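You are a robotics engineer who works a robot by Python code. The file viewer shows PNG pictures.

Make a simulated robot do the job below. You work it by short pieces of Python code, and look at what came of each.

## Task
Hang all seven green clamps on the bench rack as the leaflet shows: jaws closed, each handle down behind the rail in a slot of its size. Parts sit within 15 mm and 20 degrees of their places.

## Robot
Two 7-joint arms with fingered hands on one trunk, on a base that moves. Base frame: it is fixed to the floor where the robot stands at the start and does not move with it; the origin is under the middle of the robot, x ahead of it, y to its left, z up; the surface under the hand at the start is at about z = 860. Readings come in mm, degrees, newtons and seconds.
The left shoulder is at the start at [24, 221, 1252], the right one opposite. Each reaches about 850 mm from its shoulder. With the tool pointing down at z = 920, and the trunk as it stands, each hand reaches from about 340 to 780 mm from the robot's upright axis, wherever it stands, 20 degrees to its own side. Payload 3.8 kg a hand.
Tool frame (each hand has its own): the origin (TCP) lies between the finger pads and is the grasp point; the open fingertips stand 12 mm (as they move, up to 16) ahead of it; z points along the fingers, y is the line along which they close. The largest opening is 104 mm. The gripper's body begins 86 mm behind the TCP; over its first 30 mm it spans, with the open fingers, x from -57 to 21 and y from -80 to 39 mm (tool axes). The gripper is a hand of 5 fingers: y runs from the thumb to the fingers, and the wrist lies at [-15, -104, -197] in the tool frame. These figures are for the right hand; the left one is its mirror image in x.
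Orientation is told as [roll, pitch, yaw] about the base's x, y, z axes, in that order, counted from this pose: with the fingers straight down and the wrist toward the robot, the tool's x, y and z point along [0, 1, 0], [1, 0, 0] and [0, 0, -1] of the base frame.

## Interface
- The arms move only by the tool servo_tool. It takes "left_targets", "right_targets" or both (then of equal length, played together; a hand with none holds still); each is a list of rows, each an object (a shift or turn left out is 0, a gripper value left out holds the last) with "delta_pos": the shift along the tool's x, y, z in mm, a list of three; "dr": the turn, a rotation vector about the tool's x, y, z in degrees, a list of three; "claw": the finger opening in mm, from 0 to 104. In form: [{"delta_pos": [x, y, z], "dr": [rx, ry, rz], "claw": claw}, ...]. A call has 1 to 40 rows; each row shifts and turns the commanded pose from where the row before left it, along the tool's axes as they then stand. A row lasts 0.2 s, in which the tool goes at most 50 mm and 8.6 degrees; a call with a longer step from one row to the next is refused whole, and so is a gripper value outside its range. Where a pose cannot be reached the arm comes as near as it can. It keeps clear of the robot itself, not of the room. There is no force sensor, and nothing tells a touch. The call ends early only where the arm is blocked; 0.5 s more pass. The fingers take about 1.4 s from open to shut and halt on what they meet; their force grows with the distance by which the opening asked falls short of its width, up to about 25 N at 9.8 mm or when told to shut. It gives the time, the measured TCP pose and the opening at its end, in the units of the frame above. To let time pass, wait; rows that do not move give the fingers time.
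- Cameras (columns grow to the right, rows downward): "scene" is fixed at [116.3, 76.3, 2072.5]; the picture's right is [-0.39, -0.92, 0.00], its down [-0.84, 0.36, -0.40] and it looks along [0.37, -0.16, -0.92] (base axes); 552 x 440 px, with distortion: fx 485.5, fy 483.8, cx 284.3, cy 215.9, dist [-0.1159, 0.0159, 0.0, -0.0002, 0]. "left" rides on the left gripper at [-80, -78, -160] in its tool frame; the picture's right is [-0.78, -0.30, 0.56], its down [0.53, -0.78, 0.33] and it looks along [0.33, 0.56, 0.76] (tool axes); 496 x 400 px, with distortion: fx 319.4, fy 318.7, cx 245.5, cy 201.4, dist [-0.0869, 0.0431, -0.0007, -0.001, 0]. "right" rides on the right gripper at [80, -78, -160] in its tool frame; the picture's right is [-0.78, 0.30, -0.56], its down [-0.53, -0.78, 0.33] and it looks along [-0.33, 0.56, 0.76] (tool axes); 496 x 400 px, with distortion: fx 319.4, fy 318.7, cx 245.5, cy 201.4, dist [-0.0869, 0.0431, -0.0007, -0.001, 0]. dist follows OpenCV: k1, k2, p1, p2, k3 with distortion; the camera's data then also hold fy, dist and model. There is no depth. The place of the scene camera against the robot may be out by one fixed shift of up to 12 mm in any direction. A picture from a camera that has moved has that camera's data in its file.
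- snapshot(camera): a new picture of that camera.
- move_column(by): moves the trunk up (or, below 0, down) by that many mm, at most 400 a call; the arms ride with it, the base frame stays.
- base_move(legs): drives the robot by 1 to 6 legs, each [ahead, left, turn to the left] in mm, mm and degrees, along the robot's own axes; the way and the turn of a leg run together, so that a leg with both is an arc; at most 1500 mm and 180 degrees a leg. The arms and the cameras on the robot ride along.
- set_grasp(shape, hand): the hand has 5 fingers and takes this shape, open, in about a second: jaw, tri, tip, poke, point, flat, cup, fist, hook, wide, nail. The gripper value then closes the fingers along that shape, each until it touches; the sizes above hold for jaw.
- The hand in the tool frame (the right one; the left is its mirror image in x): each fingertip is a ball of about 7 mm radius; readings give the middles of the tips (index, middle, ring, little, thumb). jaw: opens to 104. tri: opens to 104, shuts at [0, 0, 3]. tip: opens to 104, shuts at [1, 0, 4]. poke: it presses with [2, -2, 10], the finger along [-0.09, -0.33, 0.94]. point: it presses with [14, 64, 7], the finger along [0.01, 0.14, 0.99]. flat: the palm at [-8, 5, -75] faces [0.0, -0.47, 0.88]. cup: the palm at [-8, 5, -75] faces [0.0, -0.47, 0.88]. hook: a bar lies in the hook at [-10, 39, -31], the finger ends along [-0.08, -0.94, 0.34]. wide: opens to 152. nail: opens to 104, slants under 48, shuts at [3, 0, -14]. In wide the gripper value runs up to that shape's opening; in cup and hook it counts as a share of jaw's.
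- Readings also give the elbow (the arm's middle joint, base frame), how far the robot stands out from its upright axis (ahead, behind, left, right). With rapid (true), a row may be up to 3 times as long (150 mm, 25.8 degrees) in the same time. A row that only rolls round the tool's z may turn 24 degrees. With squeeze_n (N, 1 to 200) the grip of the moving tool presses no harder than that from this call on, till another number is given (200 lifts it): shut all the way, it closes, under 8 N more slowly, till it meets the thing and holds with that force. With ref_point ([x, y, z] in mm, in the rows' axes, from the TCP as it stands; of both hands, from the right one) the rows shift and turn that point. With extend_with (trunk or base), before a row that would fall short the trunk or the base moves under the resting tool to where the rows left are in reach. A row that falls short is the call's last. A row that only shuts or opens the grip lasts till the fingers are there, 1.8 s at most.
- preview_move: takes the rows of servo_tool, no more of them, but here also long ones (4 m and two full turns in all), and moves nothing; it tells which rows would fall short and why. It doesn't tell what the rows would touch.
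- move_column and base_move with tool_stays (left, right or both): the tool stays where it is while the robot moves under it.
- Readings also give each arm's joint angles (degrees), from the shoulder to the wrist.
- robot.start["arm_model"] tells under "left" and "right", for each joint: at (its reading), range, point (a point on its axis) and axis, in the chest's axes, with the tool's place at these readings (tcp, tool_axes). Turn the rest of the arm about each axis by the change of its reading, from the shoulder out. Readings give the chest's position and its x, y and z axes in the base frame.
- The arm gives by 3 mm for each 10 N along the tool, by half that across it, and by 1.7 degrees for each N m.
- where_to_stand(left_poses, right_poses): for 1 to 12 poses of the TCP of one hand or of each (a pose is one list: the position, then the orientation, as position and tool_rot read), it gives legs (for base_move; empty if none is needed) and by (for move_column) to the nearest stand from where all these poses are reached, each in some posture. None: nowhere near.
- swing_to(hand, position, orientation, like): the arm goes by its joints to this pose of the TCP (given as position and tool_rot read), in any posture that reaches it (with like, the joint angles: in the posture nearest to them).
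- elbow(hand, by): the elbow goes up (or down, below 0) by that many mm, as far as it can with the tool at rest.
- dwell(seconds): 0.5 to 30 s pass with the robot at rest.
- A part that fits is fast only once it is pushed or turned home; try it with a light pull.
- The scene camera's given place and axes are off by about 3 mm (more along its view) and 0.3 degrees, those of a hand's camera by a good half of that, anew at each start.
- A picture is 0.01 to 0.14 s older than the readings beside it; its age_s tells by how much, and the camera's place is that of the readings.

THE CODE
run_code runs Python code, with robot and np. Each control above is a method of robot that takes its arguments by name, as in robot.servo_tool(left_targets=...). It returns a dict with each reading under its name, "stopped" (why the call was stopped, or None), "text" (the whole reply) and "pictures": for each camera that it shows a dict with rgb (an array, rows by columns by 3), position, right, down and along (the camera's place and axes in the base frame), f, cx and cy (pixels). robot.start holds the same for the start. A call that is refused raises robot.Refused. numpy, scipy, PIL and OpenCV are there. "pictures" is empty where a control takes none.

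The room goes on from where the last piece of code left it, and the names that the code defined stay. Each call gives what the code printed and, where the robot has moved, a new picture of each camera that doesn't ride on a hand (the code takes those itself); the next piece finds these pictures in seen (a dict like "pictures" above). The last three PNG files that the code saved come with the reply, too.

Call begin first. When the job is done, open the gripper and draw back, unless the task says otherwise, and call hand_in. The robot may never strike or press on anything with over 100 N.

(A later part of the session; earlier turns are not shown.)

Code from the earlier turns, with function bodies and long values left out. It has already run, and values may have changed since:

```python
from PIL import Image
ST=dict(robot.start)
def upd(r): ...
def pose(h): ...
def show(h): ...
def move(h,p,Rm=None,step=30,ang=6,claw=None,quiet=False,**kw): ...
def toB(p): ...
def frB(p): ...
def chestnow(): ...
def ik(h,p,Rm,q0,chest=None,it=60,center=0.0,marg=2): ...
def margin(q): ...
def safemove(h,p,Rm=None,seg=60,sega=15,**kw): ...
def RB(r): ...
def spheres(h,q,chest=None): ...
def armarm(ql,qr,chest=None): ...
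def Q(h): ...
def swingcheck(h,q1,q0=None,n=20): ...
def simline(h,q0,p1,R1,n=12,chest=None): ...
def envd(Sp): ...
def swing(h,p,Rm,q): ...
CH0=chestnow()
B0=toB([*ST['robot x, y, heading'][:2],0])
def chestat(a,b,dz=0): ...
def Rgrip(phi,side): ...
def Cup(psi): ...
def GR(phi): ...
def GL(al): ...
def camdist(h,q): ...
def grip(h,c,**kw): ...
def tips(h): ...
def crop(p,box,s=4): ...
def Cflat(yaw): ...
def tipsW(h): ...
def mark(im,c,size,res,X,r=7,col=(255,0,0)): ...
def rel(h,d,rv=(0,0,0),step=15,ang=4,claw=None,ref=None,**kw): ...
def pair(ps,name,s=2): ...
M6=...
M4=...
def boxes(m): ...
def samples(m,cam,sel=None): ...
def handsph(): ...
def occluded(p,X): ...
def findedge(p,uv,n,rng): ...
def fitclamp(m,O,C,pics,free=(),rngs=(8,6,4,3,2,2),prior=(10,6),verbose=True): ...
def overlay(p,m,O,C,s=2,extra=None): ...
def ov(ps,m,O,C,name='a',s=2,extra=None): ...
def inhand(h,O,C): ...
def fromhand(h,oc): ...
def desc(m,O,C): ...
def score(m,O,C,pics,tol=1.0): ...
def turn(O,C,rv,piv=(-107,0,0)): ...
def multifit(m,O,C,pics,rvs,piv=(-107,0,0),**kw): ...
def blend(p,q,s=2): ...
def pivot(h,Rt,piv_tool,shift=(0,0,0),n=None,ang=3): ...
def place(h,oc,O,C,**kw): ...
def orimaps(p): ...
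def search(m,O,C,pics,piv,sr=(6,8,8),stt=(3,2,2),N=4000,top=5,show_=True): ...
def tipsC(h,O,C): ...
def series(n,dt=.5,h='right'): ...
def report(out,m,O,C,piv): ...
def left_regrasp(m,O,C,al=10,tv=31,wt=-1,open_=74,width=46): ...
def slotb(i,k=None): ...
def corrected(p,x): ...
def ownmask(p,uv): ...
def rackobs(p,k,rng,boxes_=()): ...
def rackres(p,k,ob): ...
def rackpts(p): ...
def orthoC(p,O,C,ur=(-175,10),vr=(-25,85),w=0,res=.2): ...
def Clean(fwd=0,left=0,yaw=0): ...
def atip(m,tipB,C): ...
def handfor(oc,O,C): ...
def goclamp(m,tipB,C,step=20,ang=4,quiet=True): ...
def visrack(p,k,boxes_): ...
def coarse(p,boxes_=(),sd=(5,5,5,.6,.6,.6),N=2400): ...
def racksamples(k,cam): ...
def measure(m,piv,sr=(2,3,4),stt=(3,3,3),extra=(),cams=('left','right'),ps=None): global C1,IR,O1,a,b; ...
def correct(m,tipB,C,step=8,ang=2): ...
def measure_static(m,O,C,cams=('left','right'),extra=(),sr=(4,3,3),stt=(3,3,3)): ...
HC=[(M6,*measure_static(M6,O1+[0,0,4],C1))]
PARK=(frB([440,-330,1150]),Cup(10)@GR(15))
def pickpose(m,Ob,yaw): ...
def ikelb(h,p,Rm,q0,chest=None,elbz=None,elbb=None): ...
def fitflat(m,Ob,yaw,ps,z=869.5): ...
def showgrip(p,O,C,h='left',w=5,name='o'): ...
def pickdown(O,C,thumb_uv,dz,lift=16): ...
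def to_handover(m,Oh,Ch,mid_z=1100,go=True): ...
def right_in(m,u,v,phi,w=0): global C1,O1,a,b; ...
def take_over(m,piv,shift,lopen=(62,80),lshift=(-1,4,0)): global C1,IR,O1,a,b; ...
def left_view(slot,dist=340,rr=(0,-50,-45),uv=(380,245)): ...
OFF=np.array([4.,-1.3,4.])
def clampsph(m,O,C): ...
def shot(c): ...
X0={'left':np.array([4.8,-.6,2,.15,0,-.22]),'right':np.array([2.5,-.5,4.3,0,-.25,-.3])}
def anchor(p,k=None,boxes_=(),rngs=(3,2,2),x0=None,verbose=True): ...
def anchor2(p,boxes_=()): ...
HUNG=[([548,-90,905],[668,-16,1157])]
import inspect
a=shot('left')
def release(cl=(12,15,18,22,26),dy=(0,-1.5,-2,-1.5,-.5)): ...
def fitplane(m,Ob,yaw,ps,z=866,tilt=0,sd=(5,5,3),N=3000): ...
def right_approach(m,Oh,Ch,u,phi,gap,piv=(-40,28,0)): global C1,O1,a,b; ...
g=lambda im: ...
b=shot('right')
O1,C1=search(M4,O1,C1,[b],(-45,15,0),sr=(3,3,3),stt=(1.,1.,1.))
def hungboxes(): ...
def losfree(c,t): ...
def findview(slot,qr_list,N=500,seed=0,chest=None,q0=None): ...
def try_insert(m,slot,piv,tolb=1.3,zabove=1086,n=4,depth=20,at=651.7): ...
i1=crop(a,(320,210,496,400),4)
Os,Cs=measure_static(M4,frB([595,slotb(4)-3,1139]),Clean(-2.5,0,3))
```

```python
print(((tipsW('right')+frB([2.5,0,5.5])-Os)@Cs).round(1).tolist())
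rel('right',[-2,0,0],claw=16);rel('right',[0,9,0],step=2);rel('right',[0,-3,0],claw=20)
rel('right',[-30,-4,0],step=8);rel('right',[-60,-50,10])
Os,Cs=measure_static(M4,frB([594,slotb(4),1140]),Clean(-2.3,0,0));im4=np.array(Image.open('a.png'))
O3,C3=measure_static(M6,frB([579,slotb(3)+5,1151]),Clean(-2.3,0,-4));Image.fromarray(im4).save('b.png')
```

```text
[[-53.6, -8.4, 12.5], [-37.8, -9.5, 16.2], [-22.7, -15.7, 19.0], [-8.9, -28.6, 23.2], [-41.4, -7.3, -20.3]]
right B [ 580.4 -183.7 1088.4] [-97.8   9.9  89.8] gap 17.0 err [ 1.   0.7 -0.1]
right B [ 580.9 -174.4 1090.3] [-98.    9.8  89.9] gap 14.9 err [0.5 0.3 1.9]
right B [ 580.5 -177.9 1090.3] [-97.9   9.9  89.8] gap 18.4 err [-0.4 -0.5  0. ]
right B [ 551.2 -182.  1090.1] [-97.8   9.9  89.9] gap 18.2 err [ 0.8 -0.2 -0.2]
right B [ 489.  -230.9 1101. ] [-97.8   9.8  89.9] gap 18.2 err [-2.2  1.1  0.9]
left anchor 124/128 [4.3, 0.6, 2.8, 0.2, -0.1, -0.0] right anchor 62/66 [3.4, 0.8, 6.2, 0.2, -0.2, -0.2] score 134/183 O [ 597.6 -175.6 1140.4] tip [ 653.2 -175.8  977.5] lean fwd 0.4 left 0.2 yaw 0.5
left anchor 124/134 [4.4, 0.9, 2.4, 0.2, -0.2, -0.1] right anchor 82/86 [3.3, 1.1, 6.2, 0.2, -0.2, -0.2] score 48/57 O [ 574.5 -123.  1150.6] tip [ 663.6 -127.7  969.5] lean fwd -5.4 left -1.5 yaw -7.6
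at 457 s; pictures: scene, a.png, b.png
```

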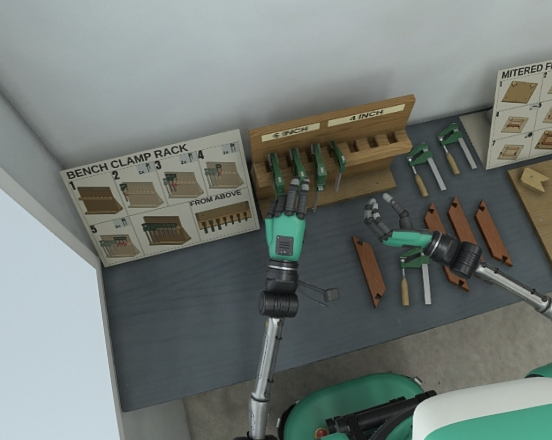

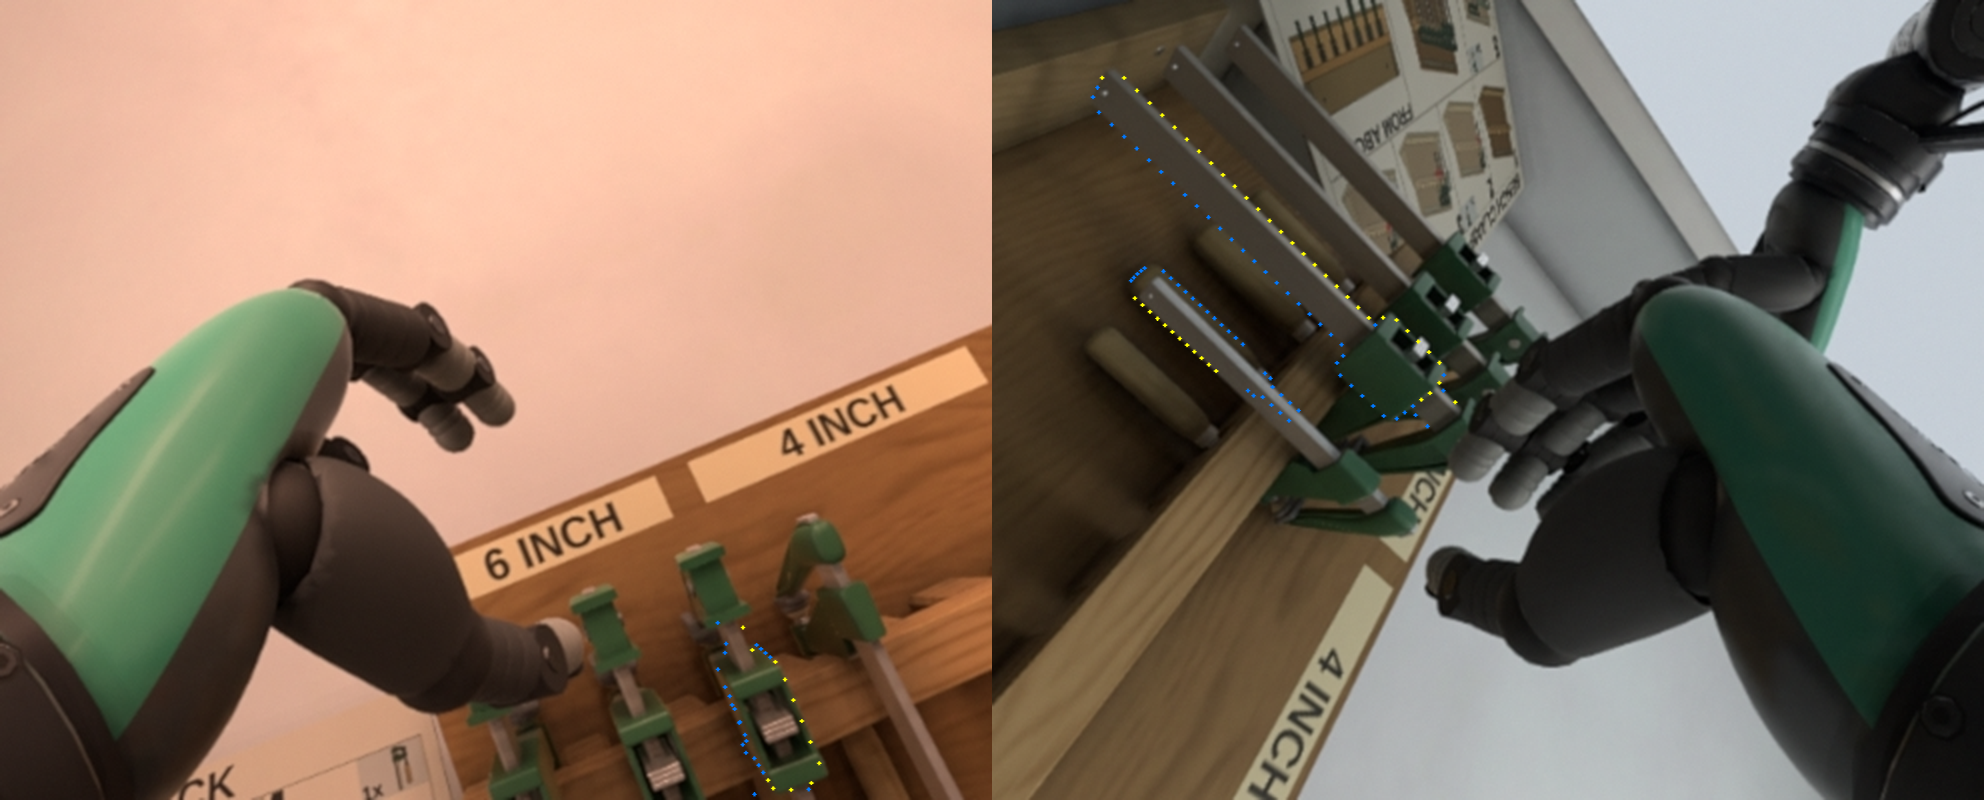

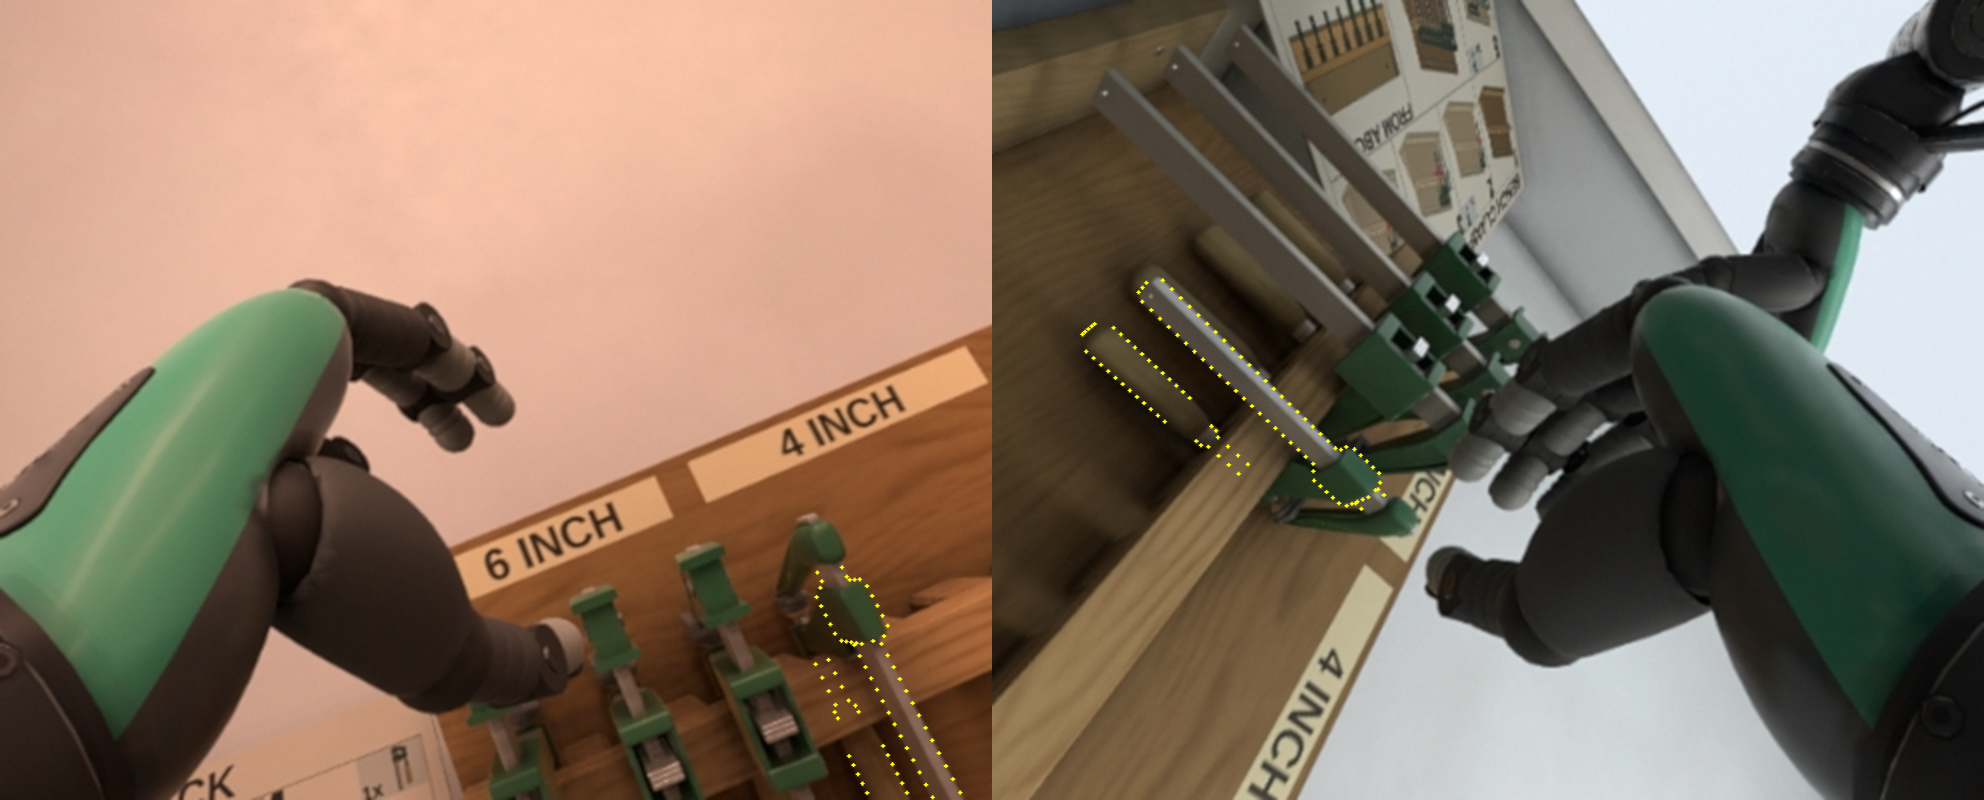

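```python
HC.append((M4,Os,Cs));HUNG[:]=[([548,-138,905],[668,-16,1157]),([580,-184,980],[668,-168,1145])]
print({k:v for k,v in ST.items() if 'finger' not in k and 'joint' not in k});print(B0,CH0,X0)
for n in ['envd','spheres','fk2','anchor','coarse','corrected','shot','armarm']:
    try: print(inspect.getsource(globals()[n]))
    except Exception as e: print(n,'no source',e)
```

```text
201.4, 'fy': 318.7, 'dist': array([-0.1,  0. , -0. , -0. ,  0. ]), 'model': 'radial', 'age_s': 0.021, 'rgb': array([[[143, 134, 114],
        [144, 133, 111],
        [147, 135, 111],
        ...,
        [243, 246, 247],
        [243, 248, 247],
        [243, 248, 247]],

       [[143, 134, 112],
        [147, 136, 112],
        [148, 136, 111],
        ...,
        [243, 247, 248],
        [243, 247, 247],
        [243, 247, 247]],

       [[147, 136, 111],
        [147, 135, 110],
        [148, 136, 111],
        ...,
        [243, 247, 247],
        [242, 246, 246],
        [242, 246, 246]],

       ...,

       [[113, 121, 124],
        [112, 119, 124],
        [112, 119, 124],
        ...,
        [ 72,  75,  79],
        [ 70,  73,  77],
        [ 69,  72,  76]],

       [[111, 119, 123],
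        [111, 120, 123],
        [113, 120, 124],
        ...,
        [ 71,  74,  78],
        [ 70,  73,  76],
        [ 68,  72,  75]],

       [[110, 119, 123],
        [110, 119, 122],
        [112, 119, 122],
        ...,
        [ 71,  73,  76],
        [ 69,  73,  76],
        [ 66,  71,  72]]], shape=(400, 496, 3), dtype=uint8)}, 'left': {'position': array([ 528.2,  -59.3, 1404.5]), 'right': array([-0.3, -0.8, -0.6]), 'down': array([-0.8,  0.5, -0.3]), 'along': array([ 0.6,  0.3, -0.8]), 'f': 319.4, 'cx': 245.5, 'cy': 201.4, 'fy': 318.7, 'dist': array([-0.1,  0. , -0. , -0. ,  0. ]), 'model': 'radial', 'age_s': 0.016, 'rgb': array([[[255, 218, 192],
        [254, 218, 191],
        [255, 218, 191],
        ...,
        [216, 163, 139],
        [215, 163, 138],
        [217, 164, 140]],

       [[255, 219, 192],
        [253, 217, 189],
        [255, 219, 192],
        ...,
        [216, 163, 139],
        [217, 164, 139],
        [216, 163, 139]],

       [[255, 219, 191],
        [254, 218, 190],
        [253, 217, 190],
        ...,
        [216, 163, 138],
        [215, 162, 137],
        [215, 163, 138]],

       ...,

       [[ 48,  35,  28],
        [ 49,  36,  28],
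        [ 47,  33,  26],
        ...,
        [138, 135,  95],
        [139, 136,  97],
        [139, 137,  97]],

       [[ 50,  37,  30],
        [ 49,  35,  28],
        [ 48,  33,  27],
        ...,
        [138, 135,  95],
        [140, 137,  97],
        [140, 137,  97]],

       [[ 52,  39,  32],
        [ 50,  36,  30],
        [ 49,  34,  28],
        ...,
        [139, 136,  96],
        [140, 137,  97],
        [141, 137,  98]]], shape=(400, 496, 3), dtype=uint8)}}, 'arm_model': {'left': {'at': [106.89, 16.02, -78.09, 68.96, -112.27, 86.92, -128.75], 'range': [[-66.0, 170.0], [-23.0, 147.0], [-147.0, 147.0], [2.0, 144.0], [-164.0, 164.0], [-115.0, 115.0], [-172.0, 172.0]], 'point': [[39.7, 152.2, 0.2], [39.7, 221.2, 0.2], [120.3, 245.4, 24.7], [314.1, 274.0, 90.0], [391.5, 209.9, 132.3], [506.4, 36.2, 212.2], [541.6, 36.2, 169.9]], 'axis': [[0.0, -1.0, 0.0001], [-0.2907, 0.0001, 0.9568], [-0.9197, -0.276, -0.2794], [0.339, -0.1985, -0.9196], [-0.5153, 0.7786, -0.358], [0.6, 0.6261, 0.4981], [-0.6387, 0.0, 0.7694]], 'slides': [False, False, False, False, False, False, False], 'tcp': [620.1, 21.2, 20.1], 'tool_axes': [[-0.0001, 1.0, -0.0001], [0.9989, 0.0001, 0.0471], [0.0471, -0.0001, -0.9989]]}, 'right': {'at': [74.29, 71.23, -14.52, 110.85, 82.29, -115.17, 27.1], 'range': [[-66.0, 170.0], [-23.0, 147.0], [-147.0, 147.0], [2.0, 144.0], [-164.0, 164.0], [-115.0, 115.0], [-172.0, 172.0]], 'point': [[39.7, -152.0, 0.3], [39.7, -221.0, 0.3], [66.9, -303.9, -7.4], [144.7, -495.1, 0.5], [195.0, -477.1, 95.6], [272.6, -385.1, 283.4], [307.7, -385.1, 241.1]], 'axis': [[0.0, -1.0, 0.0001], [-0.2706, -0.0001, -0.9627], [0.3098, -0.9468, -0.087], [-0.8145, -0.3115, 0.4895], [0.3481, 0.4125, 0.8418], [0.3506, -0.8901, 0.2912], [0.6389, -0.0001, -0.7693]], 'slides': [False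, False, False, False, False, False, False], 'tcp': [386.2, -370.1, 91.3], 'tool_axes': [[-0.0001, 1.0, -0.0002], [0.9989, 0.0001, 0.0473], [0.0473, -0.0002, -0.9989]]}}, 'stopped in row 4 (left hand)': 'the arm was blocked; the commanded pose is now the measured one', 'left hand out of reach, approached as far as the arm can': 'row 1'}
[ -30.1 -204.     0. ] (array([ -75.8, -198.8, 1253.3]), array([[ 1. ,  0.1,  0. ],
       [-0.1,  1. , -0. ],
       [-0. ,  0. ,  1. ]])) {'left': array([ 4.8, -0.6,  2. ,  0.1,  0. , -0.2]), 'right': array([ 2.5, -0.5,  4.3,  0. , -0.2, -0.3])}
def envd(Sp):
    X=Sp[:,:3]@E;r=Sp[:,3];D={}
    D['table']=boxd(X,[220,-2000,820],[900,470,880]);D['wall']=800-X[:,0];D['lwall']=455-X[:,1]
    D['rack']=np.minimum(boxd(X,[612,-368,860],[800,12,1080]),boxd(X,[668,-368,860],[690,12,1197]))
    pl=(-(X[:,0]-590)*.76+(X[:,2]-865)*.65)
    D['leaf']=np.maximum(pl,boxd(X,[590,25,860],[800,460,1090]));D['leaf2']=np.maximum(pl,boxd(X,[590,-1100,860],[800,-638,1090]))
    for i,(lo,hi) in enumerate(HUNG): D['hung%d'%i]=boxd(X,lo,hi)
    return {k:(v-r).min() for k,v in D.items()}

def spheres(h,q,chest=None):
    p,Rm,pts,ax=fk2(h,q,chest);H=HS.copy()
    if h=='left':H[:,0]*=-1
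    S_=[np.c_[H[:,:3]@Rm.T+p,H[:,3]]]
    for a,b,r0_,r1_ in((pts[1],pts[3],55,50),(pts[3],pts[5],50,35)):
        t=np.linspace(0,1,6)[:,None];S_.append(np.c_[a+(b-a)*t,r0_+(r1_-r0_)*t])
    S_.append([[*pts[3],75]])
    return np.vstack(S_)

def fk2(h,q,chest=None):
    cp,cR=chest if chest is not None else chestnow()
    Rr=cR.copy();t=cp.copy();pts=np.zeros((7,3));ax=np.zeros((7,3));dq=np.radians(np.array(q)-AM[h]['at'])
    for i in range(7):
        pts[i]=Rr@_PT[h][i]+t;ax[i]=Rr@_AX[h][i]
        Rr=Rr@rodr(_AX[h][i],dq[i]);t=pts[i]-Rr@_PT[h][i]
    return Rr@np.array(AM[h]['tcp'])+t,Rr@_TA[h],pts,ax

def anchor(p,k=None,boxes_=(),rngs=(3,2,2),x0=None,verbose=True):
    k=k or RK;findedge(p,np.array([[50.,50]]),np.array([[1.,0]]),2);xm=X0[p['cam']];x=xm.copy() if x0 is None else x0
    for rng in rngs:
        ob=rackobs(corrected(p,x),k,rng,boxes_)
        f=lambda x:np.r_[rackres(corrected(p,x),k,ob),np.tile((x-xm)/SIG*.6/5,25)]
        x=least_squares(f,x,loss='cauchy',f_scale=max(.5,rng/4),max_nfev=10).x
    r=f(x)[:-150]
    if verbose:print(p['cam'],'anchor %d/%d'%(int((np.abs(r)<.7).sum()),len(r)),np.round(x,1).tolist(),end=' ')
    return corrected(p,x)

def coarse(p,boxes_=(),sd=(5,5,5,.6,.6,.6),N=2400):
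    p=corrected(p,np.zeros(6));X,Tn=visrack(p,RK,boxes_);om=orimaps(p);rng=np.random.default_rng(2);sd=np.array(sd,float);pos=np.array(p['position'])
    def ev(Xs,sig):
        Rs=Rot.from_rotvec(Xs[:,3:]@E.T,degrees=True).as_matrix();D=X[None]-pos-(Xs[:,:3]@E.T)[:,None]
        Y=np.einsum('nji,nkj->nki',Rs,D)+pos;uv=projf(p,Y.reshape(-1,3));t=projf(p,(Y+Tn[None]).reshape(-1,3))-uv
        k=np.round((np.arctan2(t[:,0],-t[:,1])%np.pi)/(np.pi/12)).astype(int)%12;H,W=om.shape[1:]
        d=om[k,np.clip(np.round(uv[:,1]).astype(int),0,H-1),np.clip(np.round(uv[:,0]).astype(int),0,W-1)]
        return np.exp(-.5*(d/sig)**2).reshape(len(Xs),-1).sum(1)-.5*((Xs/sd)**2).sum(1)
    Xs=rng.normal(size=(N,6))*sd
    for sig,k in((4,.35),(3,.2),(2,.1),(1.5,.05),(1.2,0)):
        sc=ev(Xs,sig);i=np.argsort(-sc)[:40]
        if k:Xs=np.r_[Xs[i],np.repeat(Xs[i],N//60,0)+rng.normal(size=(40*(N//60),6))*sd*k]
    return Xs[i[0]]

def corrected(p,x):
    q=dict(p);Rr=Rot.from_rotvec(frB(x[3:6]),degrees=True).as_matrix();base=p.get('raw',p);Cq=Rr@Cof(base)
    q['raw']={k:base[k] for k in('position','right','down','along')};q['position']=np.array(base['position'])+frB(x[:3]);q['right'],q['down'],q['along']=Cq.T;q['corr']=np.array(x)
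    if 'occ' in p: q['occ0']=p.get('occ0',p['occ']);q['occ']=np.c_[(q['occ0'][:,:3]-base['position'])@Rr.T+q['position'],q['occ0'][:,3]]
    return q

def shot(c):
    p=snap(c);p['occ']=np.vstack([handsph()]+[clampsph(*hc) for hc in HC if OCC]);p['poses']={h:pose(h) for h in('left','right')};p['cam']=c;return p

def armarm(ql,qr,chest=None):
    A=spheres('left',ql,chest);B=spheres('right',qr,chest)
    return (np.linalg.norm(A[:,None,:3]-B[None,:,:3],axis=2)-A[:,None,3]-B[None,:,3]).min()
at 457 s; pictures: none, as the robot has not moved
```

```python
for k,v in ST.items():
    if not isinstance(v,dict) or k.startswith(('base','chest','stand')): print(k,str(v)[:150])
print(chestnow())
def bestik(h,p,R,ch,seeds=([33,25,-37,101,5,-90,60],[30,40,-20,110,15,-70,30],[55,20,-30,60,0,-70,60])):
    out=[]
    for s in seeds:
        q,e,pts=ik(h,p,R,np.array(s,float),ch);out.append((e>1,-margin(q),e,q,pts))
    out.sort(key=lambda x:x[:3]);return out[0][3],out[0][2],out[0][4]
for nm,ab,yw in(('E',(425,-377),-16.3),('F',(731,-495),0),('G',(771,-610),0)):
    p,R=pickpose(M4,ab,yw)
    for base in((-50,-312),(-50,-600),(0,-600),(40,-650),(40,-750)):
        ch=chestat(*base);q,e,pts=bestik('left',p,R,ch);d=envd(spheres('left',q,ch));d.pop('table')
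        print(nm,base,q.round(0),'err',round(e),'mg',round(margin(q)),{k:round(v) for k,v in d.items() if v<50})
```

```text
stopped None
text t: 0.0
left_position: [604.5, 20.8, 1243.2]
left_tool_rot: [0.0, 0.0, -0.1]
left_finger_gap: 103.7
left_shape: jaw
left_fingertips: [[-5.8, 57.5, 3.4]
t 456.8
left_position [496.9, -129.9, 1177.9]
left_tool_rot [-20.1, -72.0, -13.9]
left_finger_gap 63.6
left_shape tri
left_fingertips [[-9.0, 39.2, 3.9], [9.3, 39.1, 4.1], [25.9, -7.3, -55.2], [36.2, -8.2, -62.2], [0.1, -39.9, 3.1]]
left_joint angles [13.0, 22.7, -14.7, 119.1, 7.6, -11.3, 25.7]
left_elbow [70.9, 155.4, 990.6]
right_position [451.6, -297.5, 1101.0]
right_tool_rot [-97.8, 9.8, 89.9]
right_finger_gap 18.2
right_shape jaw
right_fingertips [[5.9, 17.0, 3.7], [-11.0, 16.8, 4.6], [-27.1, 17.3, 0.1], [-41.9, 20.3, -12.2], [0.4, -18.7, 3.9]]
right_joint angles [24.8, 48.1, -39.0, 118.6, 40.6, -9.9, -91.8]
right_elbow [-9.8, -589.1, 1066.8]
trunk travel left (down, up) [-325.0, 131.0]
robot x, y, heading [-72.5, -154.0, -7.8]
stands out [595.0, 357.0, 396.0, 505.0]
chest position [-92.4, -150.2, 1254.7]
chest axes [[0.9893, -0.1379, -0.0466], [0.1381, 0.9904, 0.0001], [0.0461, -0.0066, 0.9989]]
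left joints allow a turn about the tool's z of [290.0, -30.0]
stopped in row 4 (left hand) the arm was blocked; the commanded pose is now the measured one
right joints allow a turn about the tool's z of [220.0, -180.0]
left hand out of reach, approached as far as the arm can row 1
(array([ -92.4, -150.2, 1254.7]), array([[ 1. ,  0.1,  0. ],
       [-0.1,  1. , -0. ],
       [-0. ,  0. ,  1. ]]))
E (-50, -312) [ 25.  11. -50. 103.  -3. -84.  48.] err 0 mg 31 {}
E (-50, -600) [  8.  57. -25. 117.  31. -59.  38.] err 0 mg 27 {}
E (0, -600) [-11.  53. -10. 127.  27. -61.  34.] err 0 mg 17 {}
E (40, -650) [-35.  60.  10. 130.  33. -51.  33.] err 0 mg 14 {}
E (40, -750) [-46.  58.  28. 120.  53. -44.  11.] err 0 mg 20 {}
F (-50, -312) [ 63. -13. -48.  28.  -4. -67.  60.] err 232 mg 10 {'rack': -59}
F (-50, -600) [ 66.   2. -53.  27.  21. -51.  41.] err 40 mg 25 {'rack': 34}
F (0, -600) [ 58.   5. -41.  41.  13. -58.  40.] err 0 mg 28 {'wall': 47, 'rack': 36, 'leaf2': 50}
F (40, -650) [ 48.  18. -39.  64.  15. -65.  40.] err 0 mg 41 {'wall': 47, 'rack': 36, 'leaf2': 50}
F (40, -750) [ 46.  27. -34.  63.  24. -60.  30.] err 0 mg 50 {'wall': 47, 'rack': 36, 'leaf2': 50}
G (-50, -312) [ 64. -13. -48.  27.  -9. -74.  66.] err 413 mg 10 {'rack': -52, 'hung1': 25}
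G (-50, -600) [ 65.  -8. -44.  27.   4. -57.  47.] err 111 mg 15 {'leaf2': 50}
G (0, -600) [ 64.  -9. -46.  27.   6. -57.  49.] err 58 mg 14 {'leaf2': 30}
G (40, -650) [ 63.  -4. -43.  30.   9. -55.  45.] err 0 mg 19 {'wall': 7, 'leaf2': 13}
G (40, -750) [ 57.  10. -40.  44.  15. -58.  37.] err 0 mg 33 {'wall': 7, 'leaf2': 13}
at 457 s; pictures: none, as the robot has not moved
```

```python
pL=frB([420,-20,1100]);RL=RB([0,-20,0])
qa=simline('left',Q('left'),frB([450,-40,1170]),pose('left')[1]);qb=simline('left',qa,pL,RL)
pR=frB([400,-430,1150]);RR_=PARK[1]
qr=simline('right',Q('right'),pR,RR_);print(armarm(qb,qr))
if margin(qb)>6 and margin(qr)>6:
    safemove('right',pR,RR_,seg=110,sega=20)
    move('left',frB([450,-40,1170]),quiet=True);safemove('left',pL,RL,seg=90,sega=20)
    r=upd(robot.base_move(legs=[[0,-150,0]]));print(ST['robot x, y, heading'],toB([*ST['robot x, y, heading'][:2],0]),ST['stands out']);show('left');show('right')
```

```text
left line: q [ -0.5  26.   -9.1 130.8   7.6 -10.3  26.3] err 0.1 margin 13 clear (40, 'hung0') elbow [-17.  183.5 987.4]
left line: q [ 23.8  18.4 -19.8 135.2   2.5 -95.5  26.9] err 0.0 margin 3 clear (74, 'hung0') elbow [  95.6  142.6 1001.8]
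right line: q [ 59.6 105.9 -68.3 128.7   1.4  22.8   2.9] err 0.1 margin 14 clear (95, 'hung0') elbow [ -68.2 -671.1 1291.5]
258.4817381429268
right [ 333.8 -481.6 1152.4] [-74.9   0.1  92.2] gap 18.2 q [ 41.7 109.5 -53.  129.   17.3  24.1 -10.2] elb [-157.6 -651.  1324.3] t 460.3
   err [-1.6  0.5  2.4] 0.3
left [ 413.5  -79.2 1100.8] [ -0.4 -20.1  -7.9] gap 63.6 q [ 23.6  18.3 -19.6 135.4   2.5 -95.3  27. ] elb [ 113.3  128.1 1001.3] t 464.9
   err [ 0.5 -0.2  0.8] 0.4
[-96.1, -298.8, -8.2] [ -53.  -309.4    0. ] [529.0, 357.0, 367.0, 571.0]
left [ 393.3 -223.7 1099.1] [ -0.2 -20.2  -7.9] gap 63.6 q [ 23.6  18.4 -19.8 135.4   2.4 -95.3  26.9] elb [ 95.3 -19.  997.8] t 466.6
right [ 315.2 -625.5 1152.7] [-74.8   0.2  92.1] gap 18.2 q [ 41.7 109.5 -53.  129.   17.3  24.  -10.3] elb [-177.6 -797.7 1320.9] t 466.6
at 467 s; pictures: scene
```

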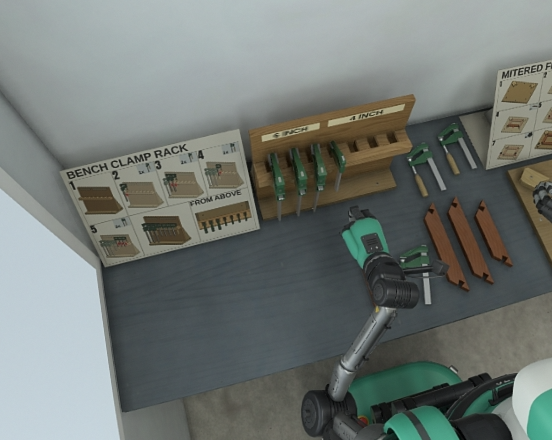

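```python
p,R=pickpose(M4,(425,-375),-16.3);print(toB(p))
p1=frB([420,-230,1000]);R1=RB([0,-8,-2])
qa=simline('left',Q('left'),p1,R1);qb=simline('left',qa,p+[0,0,50],R);print(armarm(qb,Q('right')))
grip('left',62)
safemove('left',p1,R1,seg=90,sega=20) and safemove('left',p+[0,0,50],R,seg=90,sega=20);tips('left')
l=shot('left');Oc,Cc=fitplane(M4,(425,-375),-16.3,[l],z=866,tilt=0.8)
print(((tipsW('left')-Oc)@Cc).round(1).tolist())
Image.fromarray(showgrip(l,Oc,Cc)).save('a.png');Image.fromarray(overlay(l,M4,Oc,Cc,2)).save('b.png')
```

```text
[ 396.1 -338.4  871.5]
left line: q [ 21.5  13.  -30.  122.9  -1.4 -93.2  30.6] err 0.0 margin 9 clear (79, 'hung0') elbow [ 87.9 -35.1 988.6]
left line: q [ 21.9   2.  -42.6 106.9  -8.5 -90.7  37.5] err 0.0 margin 22 clear (30, 'table') elbow [ 88.  -96.1 983.9]
113.92554111449783
left [ 383.7 -288.7 1000.2] [ -0.2  -7.8 -10.4] gap 62.2 q [ 21.6  12.8 -29.1 122.8  -0.6 -93.1  29.8] elb [ 79.6 -48.4 985.1] t 468.8
   err [ 0.3 -1.8  0.2] 0.4
left [ 365.3 -336.8  962.5] [  0.1  -4.  -11.5] gap 62.2 q [ 24.9  11.8 -39.2 116.2  -1.4 -92.9  38. ] elb [ 94.2 -63.  989.4] t 469.8
   err [1.2 3.  1.6] 0.2
left [ 346.2 -391.3  920.4] [ -0.1   0.  -12.1] gap 62.2 q [ 32.3  11.5 -52.5 106.7   2.6 -91.2  50.1] elb [ 120.4  -72.6 1008.5] t 470.8
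   err [ 1.7 -0.4 -1.1] 0.3
left tri 62.2 [[-8.8, 38.4, 4.1], [9.9, 38.2, 4.1], [25.9, -7.3, -55.2], [36.2, -8.2, -62.2], [0.2, -38.9, 2.9]]
plane z 866 fit [ 427.6 -377.2  -16.4] score 66.8/106
[[-0.7, 28.3, 50.3], [-4.9, 46.5, 50.2], [-53.6, 52.4, 108.8], [-56.8, 62.3, 115.8], [-78.1, 20.4, 50.4]]
at 471 s; pictures: scene, a.png, b.png
```

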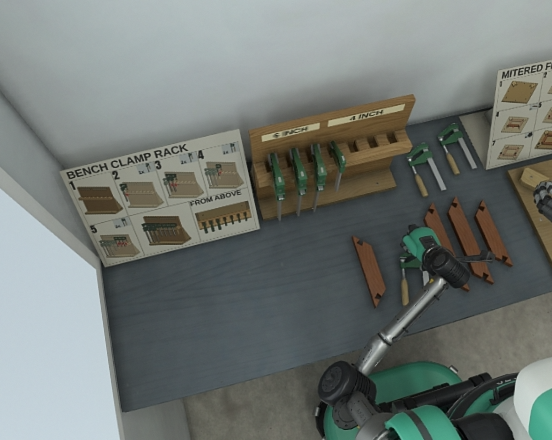

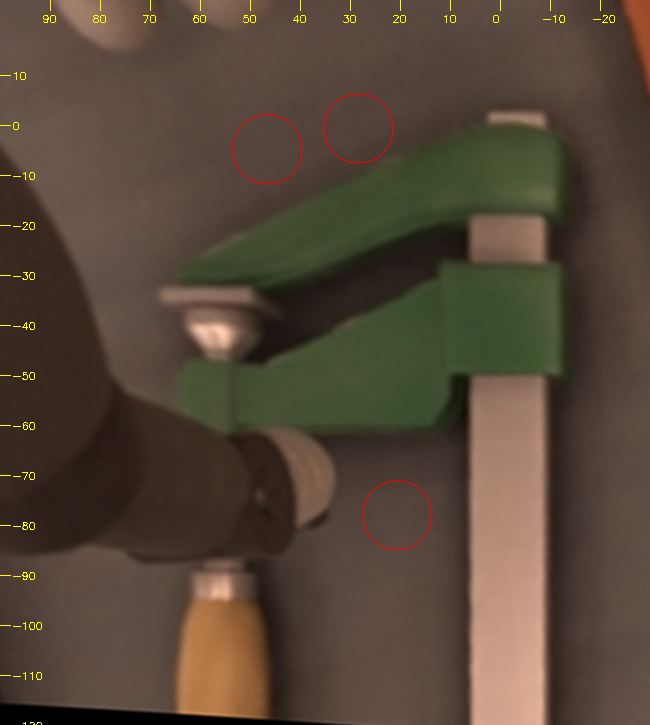

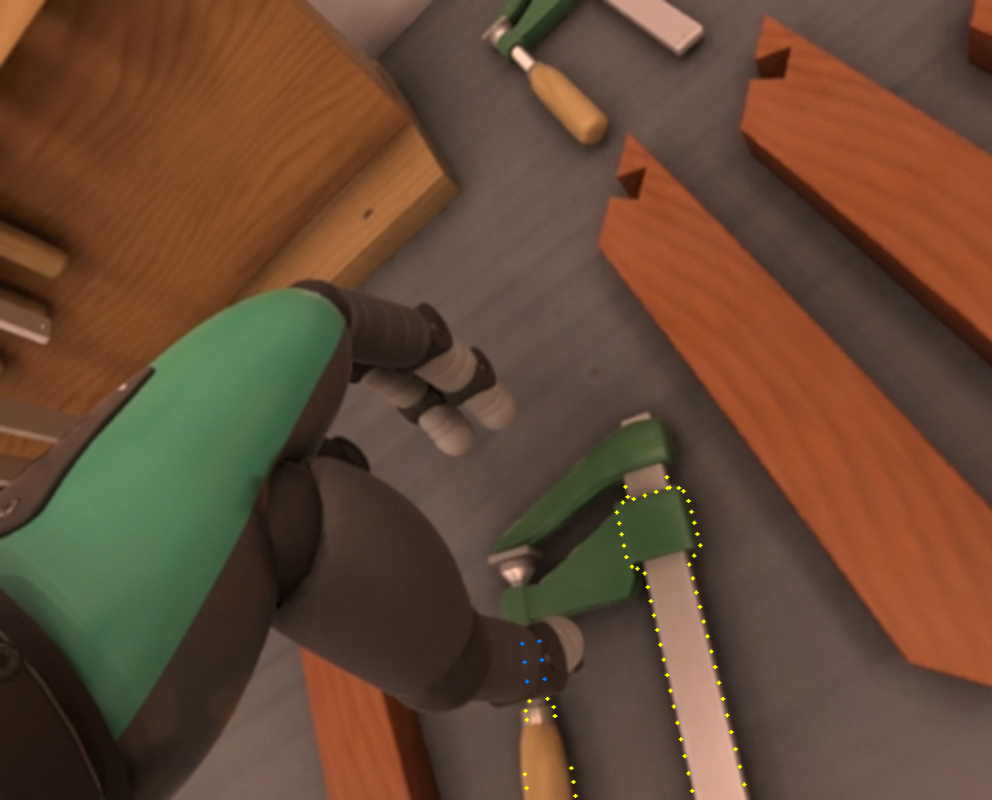

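```python
def pick4(O,C,thumb_uv=(-75,21.7),z=871.2,lift=16):
    th_=((tipsW('left')-O)@C)[4];d=toB(C@np.array([thumb_uv[0]-th_[0],thumb_uv[1]-th_[1],0]))
    z0=pose('left')[0][2];rel('left',[d[0],d[1],-(z0-890)]);z1=pose('left')[0][2];z1=(z1+890)/2
    rel('left',[0,0,z+4-z1],step=6);z2=(pose('left')[0][2]+2*(z+4))/3
    rel('left',[0,0,z-z2],step=2);p1=shot('left');print(((tipsW('left')-O)@C)[[0,1,4]].round(1).tolist())
    grip('left',0,squeeze_n=7);tips('left');grip('left',0,squeeze_n=200);tips('left');p2=shot('left')
    rel('left',[0,0,lift],step=4);upd(robot.dwell(seconds=.5));p3=shot('left');tips('left')
    Image.fromarray(np.hstack([crop(p,(150,110,430,400),2) for p in(p1,p2,p3)])).save('a.png')
pick4(Oc,Cc)
Ch=Cup(22);Oh=frB([437,-230,1180]);IL=to_handover(M4,Oh,Ch,go=False)
```

```text
left B [ 398.7 -338.8  889.5] [ -0.1   0.  -12.1] gap 62.2 err [-2.5 -0.5 -0.5]
left B [ 400.6 -339.2  875.6] [ -0.1  -0.1 -12.2] gap 62.2 err [ 1.9 -0.4  0.6]
left B [ 399.4 -339.2  872.1] [ -0.1  -0.1 -12.1] gap 62.2 err [-1.2  0.   0.6]
[[1.6, 28.1, 2.1], [-2.6, 46.4, 2.0], [-75.8, 20.3, 2.1]]
left tri 47.4 [[-9.0, 32.1, 3.8], [8.7, 25.9, 4.6], [25.9, -7.3, -55.2], [36.2, -8.2, -62.2], [0.5, -33.6, 3.2]]
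left tri 40.7 [[-8.8, 30.3, 4.0], [9.7, 24.5, 2.9], [24.4, -6.8, -61.1], [35.1, -7.1, -65.3], [-0.2, -29.7, 2.6]]
left B [ 399.7 -339.5  888.2] [ -0.1  -0.2 -12.1] gap 38.9 err [ 0.7 -0.3  0.6]
left tri 38.6 [[-7.3, 29.6, 3.6], [8.0, 25.2, 3.7], [25.2, -5.1, -66.2], [37.7, -5.8, -69.7], [0.0, -30.7, 2.7]]
left line: q [ 35.1  10.5 -51.2 109.9   4.5 -96.7  49.3] err 0.1 margin 18 clear (2, 'table') elbow [ 141.6  -58.  1017.1]
left line: q [ 21.3  37.7 -26.4 129.6  29.3 -46.6  37.3] err 0.0 margin 14 clear (76, 'table') elbow [  71.    79.7 1035.2]
left line: q [ 41.7  52.4 -59.3  93.9  36.1  51.2  45. ] err 0.1 margin 15 clear (49, 'hung0') elbow [ 106.   127.3 1108.8]
ok True armarm 307
at 477 s; pictures: scene, a.png
```

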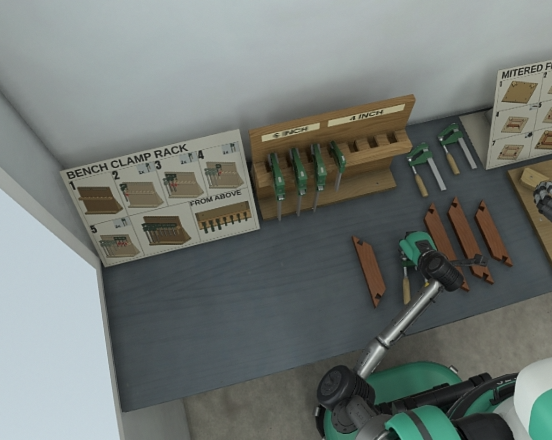

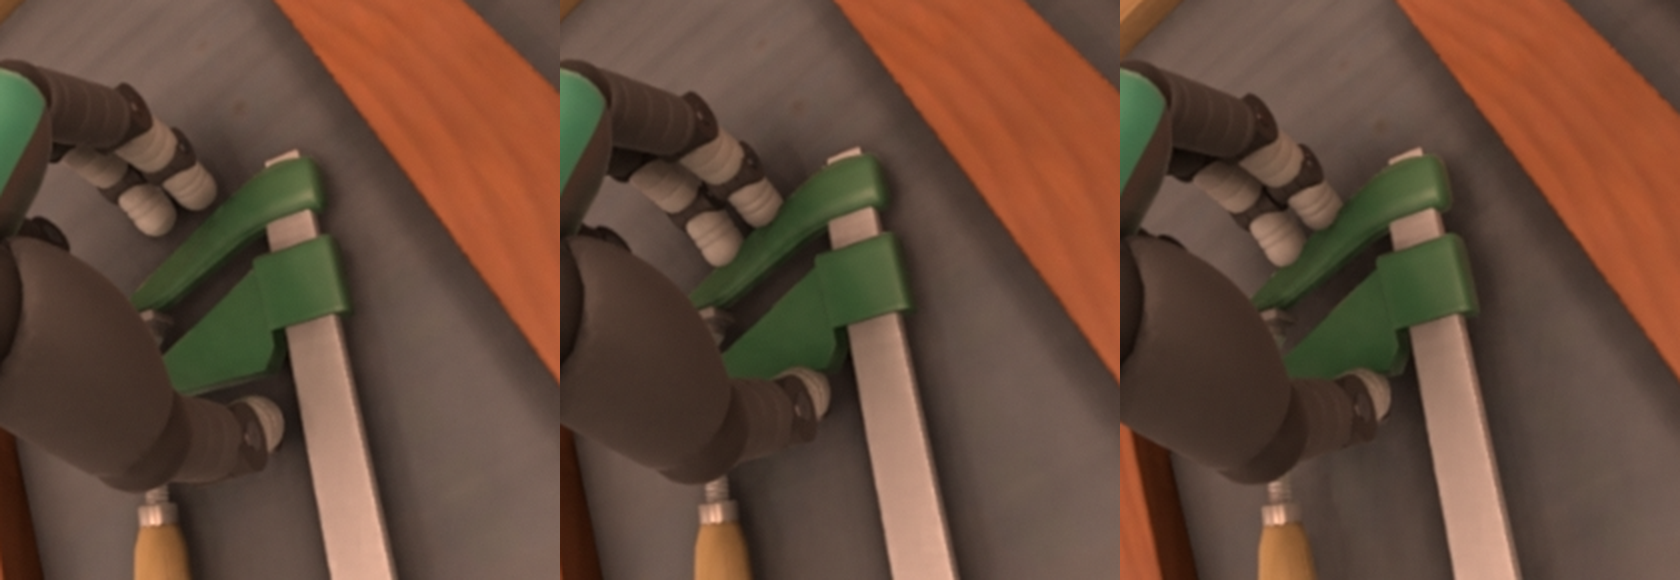

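```python
IL=to_handover(M4,Oh,Ch)
qa=simline('right',Q('right'),Oh+Ch@np.array([-45,-72,-70]),Ch@GR(-8));qb=simline('right',qa,Oh+Ch@np.array([-45,-62,0]),Ch@GR(-8));qc=simline('right',qb,Oh+Ch@np.array([-45,10,0]),Ch@GR(-8))
```

```text
left line: q [ 35.1  10.5 -51.2 109.9   4.5 -96.7  49.3] err 0.1 margin 18 clear (2, 'table') elbow [ 141.6  -58.  1017.1]
left line: q [ 21.3  37.7 -26.4 129.6  29.3 -46.6  37.3] err 0.0 margin 14 clear (76, 'table') elbow [  71.    79.7 1035.2]
left line: q [ 41.7  52.4 -59.3  93.9  36.1  51.2  45. ] err 0.1 margin 15 clear (49, 'hung0') elbow [ 106.   127.3 1108.8]
ok True armarm 307
left [ 393.1 -322.3 1100.4] [-23.1 -35.9 -23.6] gap 38.0 q [ 23.1  41.6 -28.8 129.7  28.5 -44.2  41.6] elb [  88.5   84.3 1049.7] t 481.9
   err [0.2 3.5 0.4] 0.3
left [ 424.1 -282.8 1141.2] [-89.9 -78.2  13.5] gap 37.7 q [ 37.2  50.3 -53.   93.6  30.2  49.8  48.6] elb [ 117.5  107.1 1097.5] t 485.2
   err [-2.1 -1.  -0.8] 0.4
[ 101.2  122.6 1097.5]
left tri 37.7 [[-7.3, 29.6, 3.6], [9.4, 23.3, 3.7], [25.2, -5.1, -66.2], [37.7, -5.8, -69.7], [0.0, -30.7, 2.7]]
right line: q [  43.8   62.2  -65.   130.9   95.1    8.8 -128.8] err 0.1 margin 8 clear (128, 'table') elbow [  86.3 -776.3 1141.8]
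right line: q [  60.1   51.4  -83.9  130.7  129.2   21.1 -162.8] err 0.0 margin 9 clear (128, 'table') elbow [ 146.2 -740.1 1146.2]
right line: q [  61.8   41.5  -80.2  115.8  128.1   14.8 -159. ] err 0.1 margin 9 clear (115, 'hung0') elbow [ 178.3 -701.9 1136.1]
at 485 s; pictures: scene
```

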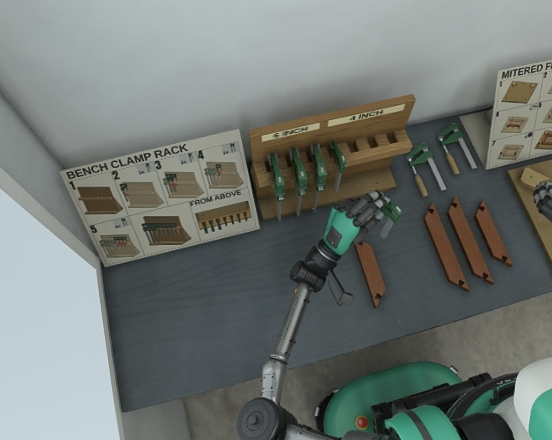

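```python
upd(robot.elbow(hand='right',by=-150));show('right')
qa=simline('right',Q('right'),Oh+Ch@np.array([-45,-72,-70]),Ch@GR(-8));qb=simline('right',qa,Oh+Ch@np.array([-45,-62,0]),Ch@GR(-8));qc=simline('right',qb,Oh+Ch@np.array([-45,10,0]),Ch@GR(-8))
```

```text
right [ 314.  -628.4 1152.6] [-74.8   0.1  92.1] gap 18.2 q [ 135.7  111.5 -132.3  129.   -50.    32.5   46. ] elb [-190.7 -789.6 1178. ] t 487.9
right line: q [ 109.1   55.9 -133.7  131.   102.7   38.  -117.8] err 0.1 margin 2 clear (128, 'table') elbow [ 151.5 -760.9 1284.7]
right line: q [ 105.2   41.8 -128.4  130.7  121.1   45.4 -132.9] err 0.1 margin 13 clear (127, 'table') elbow [ 203.1 -708.3 1285.5]
right line: q [ 103.1   34.1 -123.9  115.9  118.9   40.8 -123.8] err 0.1 margin 14 clear (115, 'hung0') elbow [ 225.8 -674.2 1283.1]
at 488 s; pictures: scene
```

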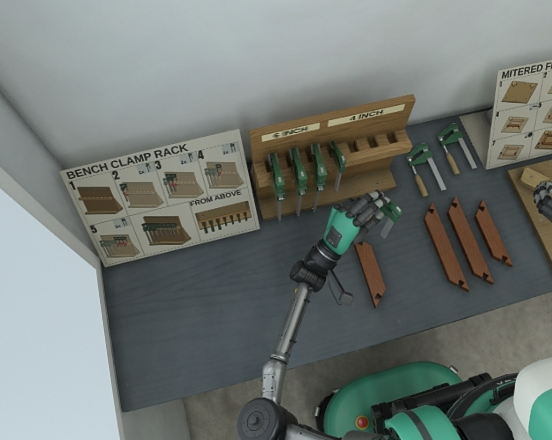

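```python
pS=frB([440,-440,1150]);RS=Ch@GR(0)
qs,e,pts=ik('right',pS,RS,np.array([33,65,-45,128,60,-15,-80.]));print(qs,e,toB(pts[3]),margin(qs));print(swingcheck('right',qs))
qa=simline('right',qs,Oh+Ch@np.array([-45,-72,-70]),Ch@GR(-8));qb=simline('right',qa,Oh+Ch@np.array([-45,-62,0]),Ch@GR(-8))
```

```text
[  89.6   80.3 -102.8  123.7   31.6   19.1  -42.6] 0.003832282177740308 [  49.1 -814.3 1242.3] 20.27997686015489
{} arm-arm 170 tcp box [ 399.4 -578.4 1150. ] [ 440.  -440.  1169.6]
164
right line: q [  54.7   63.8  -76.2  131.    96.6   13.4 -127.3] err 0.0 margin 13 clear (128, 'table') elbow [  97.9 -780.6 1163.3]
right line: q [  64.8   51.5  -88.4  130.7  127.4   23.2 -159.1] err 0.0 margin 13 clear (128, 'table') elbow [ 153.3 -741.  1157.9]
at 488 s; pictures: none, as the robot has not moved
```

```python
pS=Oh+Ch@np.array([-45,-72,-130]);RS=Ch@GR(-8);print(toB(pS))
qs,e,pts=ikelb('right',pS,RS,np.array([33,60,-45,130,52,-15,-78.]),elbz=1100);print(qs,e,toB(pts[3]),margin(qs));print(swingcheck('right',qs))
qa=simline('right',qs,Oh+Ch@np.array([-45,-72,-70]),Ch@GR(-8));qb=simline('right',qa,Oh+Ch@np.array([-45,-62,0]),Ch@GR(-8))
```

```text
[ 418.9 -377.5 1135. ]
[ 16.7  58.9 -31.7 127.  -33.8  11.6  -2.5] 5.144179921868724e-13 [  35.8 -773.5 1100. ] 17.038293027545407
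{'table': 128} arm-arm 105 tcp box [ 399.4 -578.8 1127. ] [ 418.9 -363.2 1153. ]
105.16295609037829
right line: q [ 28.9  57.1 -48.9 131.  -37.6  -0.8  -0.9] err 0.1 margin 13 clear (127, 'table') elbow [  67.4 -764.4 1102.6]
right line: q [ 44.6  48.7 -68.3 130.7 -33.9 -14.7  -6.2] err 0.0 margin 13 clear (127, 'table') elbow [ 122.1 -732.5 1101.5]
at 488 s; pictures: none, as the robot has not moved
```

```python
for ph,ez in((5,1100),(5,1070),(-8,1060)):
    pS=Oh+Ch@np.array([-45,-72,-100]);RS=Ch@GR(ph)
    qs,e,pts=ikelb('right',pS,RS,np.array([33,60,-45,130,52,-15,-78.]),elbz=ez);print(ph,ez,qs,e,toB(pts[3]),margin(qs))
    qb=simline('right',qs,Oh+Ch@np.array([-45,-62,0]),Ch@GR(-8));qb=simline('right',qb,Oh+Ch@np.array([-45,10,0]),Ch@GR(-8))
```

```text
5 1100 [  24.2   56.7  -33.9  132.1   75.6  -18.8 -100.8] 3.091860640855525e-13 [  58.2 -766.3 1100. ] 11.868150263901242
right line: q [  16.3   33.   -40.4  130.7   44.   -17.8 -100.8] err 0.0 margin 11 clear (128, 'table') elbow [  53.4 -674.4 1010.2]
right line: q [  30.7   28.2  -46.7  115.8   50.9  -14.6 -103. ] err 0.1 margin 14 clear (105, 'table') elbow [ 114.7 -650.1 1026.2]
5 1070 [  17.9   50.3  -26.4  132.1   75.8  -25.4 -105.3] 5.41765889965102e-13 [  48.7 -747.5 1070. ] 11.871303172953901
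right line: q [  13.7   30.3  -37.8  130.7   48.5  -20.1 -107.5] err 0.0 margin 11 clear (128, 'table') elbow [  44.3 -663.1 1001. ]
right line: q [  27.6   25.5  -43.3  115.8   55.6  -17.4 -110.6] err 0.1 margin 14 clear (102, 'table') elbow [ 105.6 -638.3 1015. ]
-8 1060 [ 12.3  49.5 -27.9 129.3 -74.2  13.7  31.2] 3.27179284185235e-13 [  30.6 -744.5 1060. ] 14.748544527308752
right line: q [  12.1   28.5  -36.3  130.7 -129.2   21.7   68.7] err 0.1 margin 13 clear (128, 'table') elbow [  38.3 -655.2  995.5]
right line: q [  25.7   23.5  -41.1  115.8 -122.3   19.4   65.3] err 0.1 margin 14 clear (101, 'table') elbow [  99.3 -629.8 1008. ]
at 488 s; pictures: none, as the robot has not moved
```

```python
pS=Oh+Ch@np.array([-45,-72,-110]);RS=Ch@GR(5)
qs,e,pts=ikelb('right',pS,RS,np.array([33,60,-45,130,52,-15,-78.]),elbz=1105);c_=swingcheck('right',qs);print(qs)
if c_>60:
    grip('right',32);swing('right',pS,RS,qs)
    move('right',Oh+Ch@np.array([-45,-62,0]),Ch@GR(0),step=20)
    a=shot('left');b=shot('right');O1,C1=fromhand('left',IL)
    O1,C1=search(M4,O1,C1,[a,b],(-40,28,0),sr=(4,3,3),stt=(3,3,3));tipsC('left',O1,C1)
    o,c=search(M4,O1,C1,[b],(-40,28,0),sr=(1,1,1),stt=(1.5,1.5,1.5))
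    ov([a,b],M4,O1,C1)
```

```text
{} arm-arm 99 tcp box [ 399.4 -578.4 1135. ] [ 444.4 -359.  1213. ]
[  23.6   58.1  -32.7  131.4   81.7  -18.3 -106.1]
right [ 356.9 -412.8 1135.5] [-85.1   0.1 103.9] gap 29.7 q [  32.5   63.8  -42.4  131.7   81.1  -12.1 -101.5] elb [ -47.5 -786.2 1136.9] t 492.3
right [ 338.4 -305.5 1134.8] [-89.6  -0.1 103.6] gap 29.7 q [ 21.3  34.5 -41.  133.3  37.5 -27.4 -84.2] elb [ -22.9 -683.7 1022.9] t 494.0
   err [-1.6 -1.3 -0.2] 0.5
score 121/160 O [ 432.6 -236.3 1175.7] tip [ 485.5 -214.5 1013.3] lean fwd 0.1 left -0.5 yaw 21.0
left tips in clamp [[-4.6, 30.0, 1.7], [-14.2, 45.0, 1.8], [-65.1, 24.5, 2.1]]
score 78/106 O [ 428.2 -240.2 1174.1] tip [ 486.  -213.8 1014.1] lean fwd -1.7 left -2.1 yaw 21.2
at 494 s; pictures: scene, a.png
```

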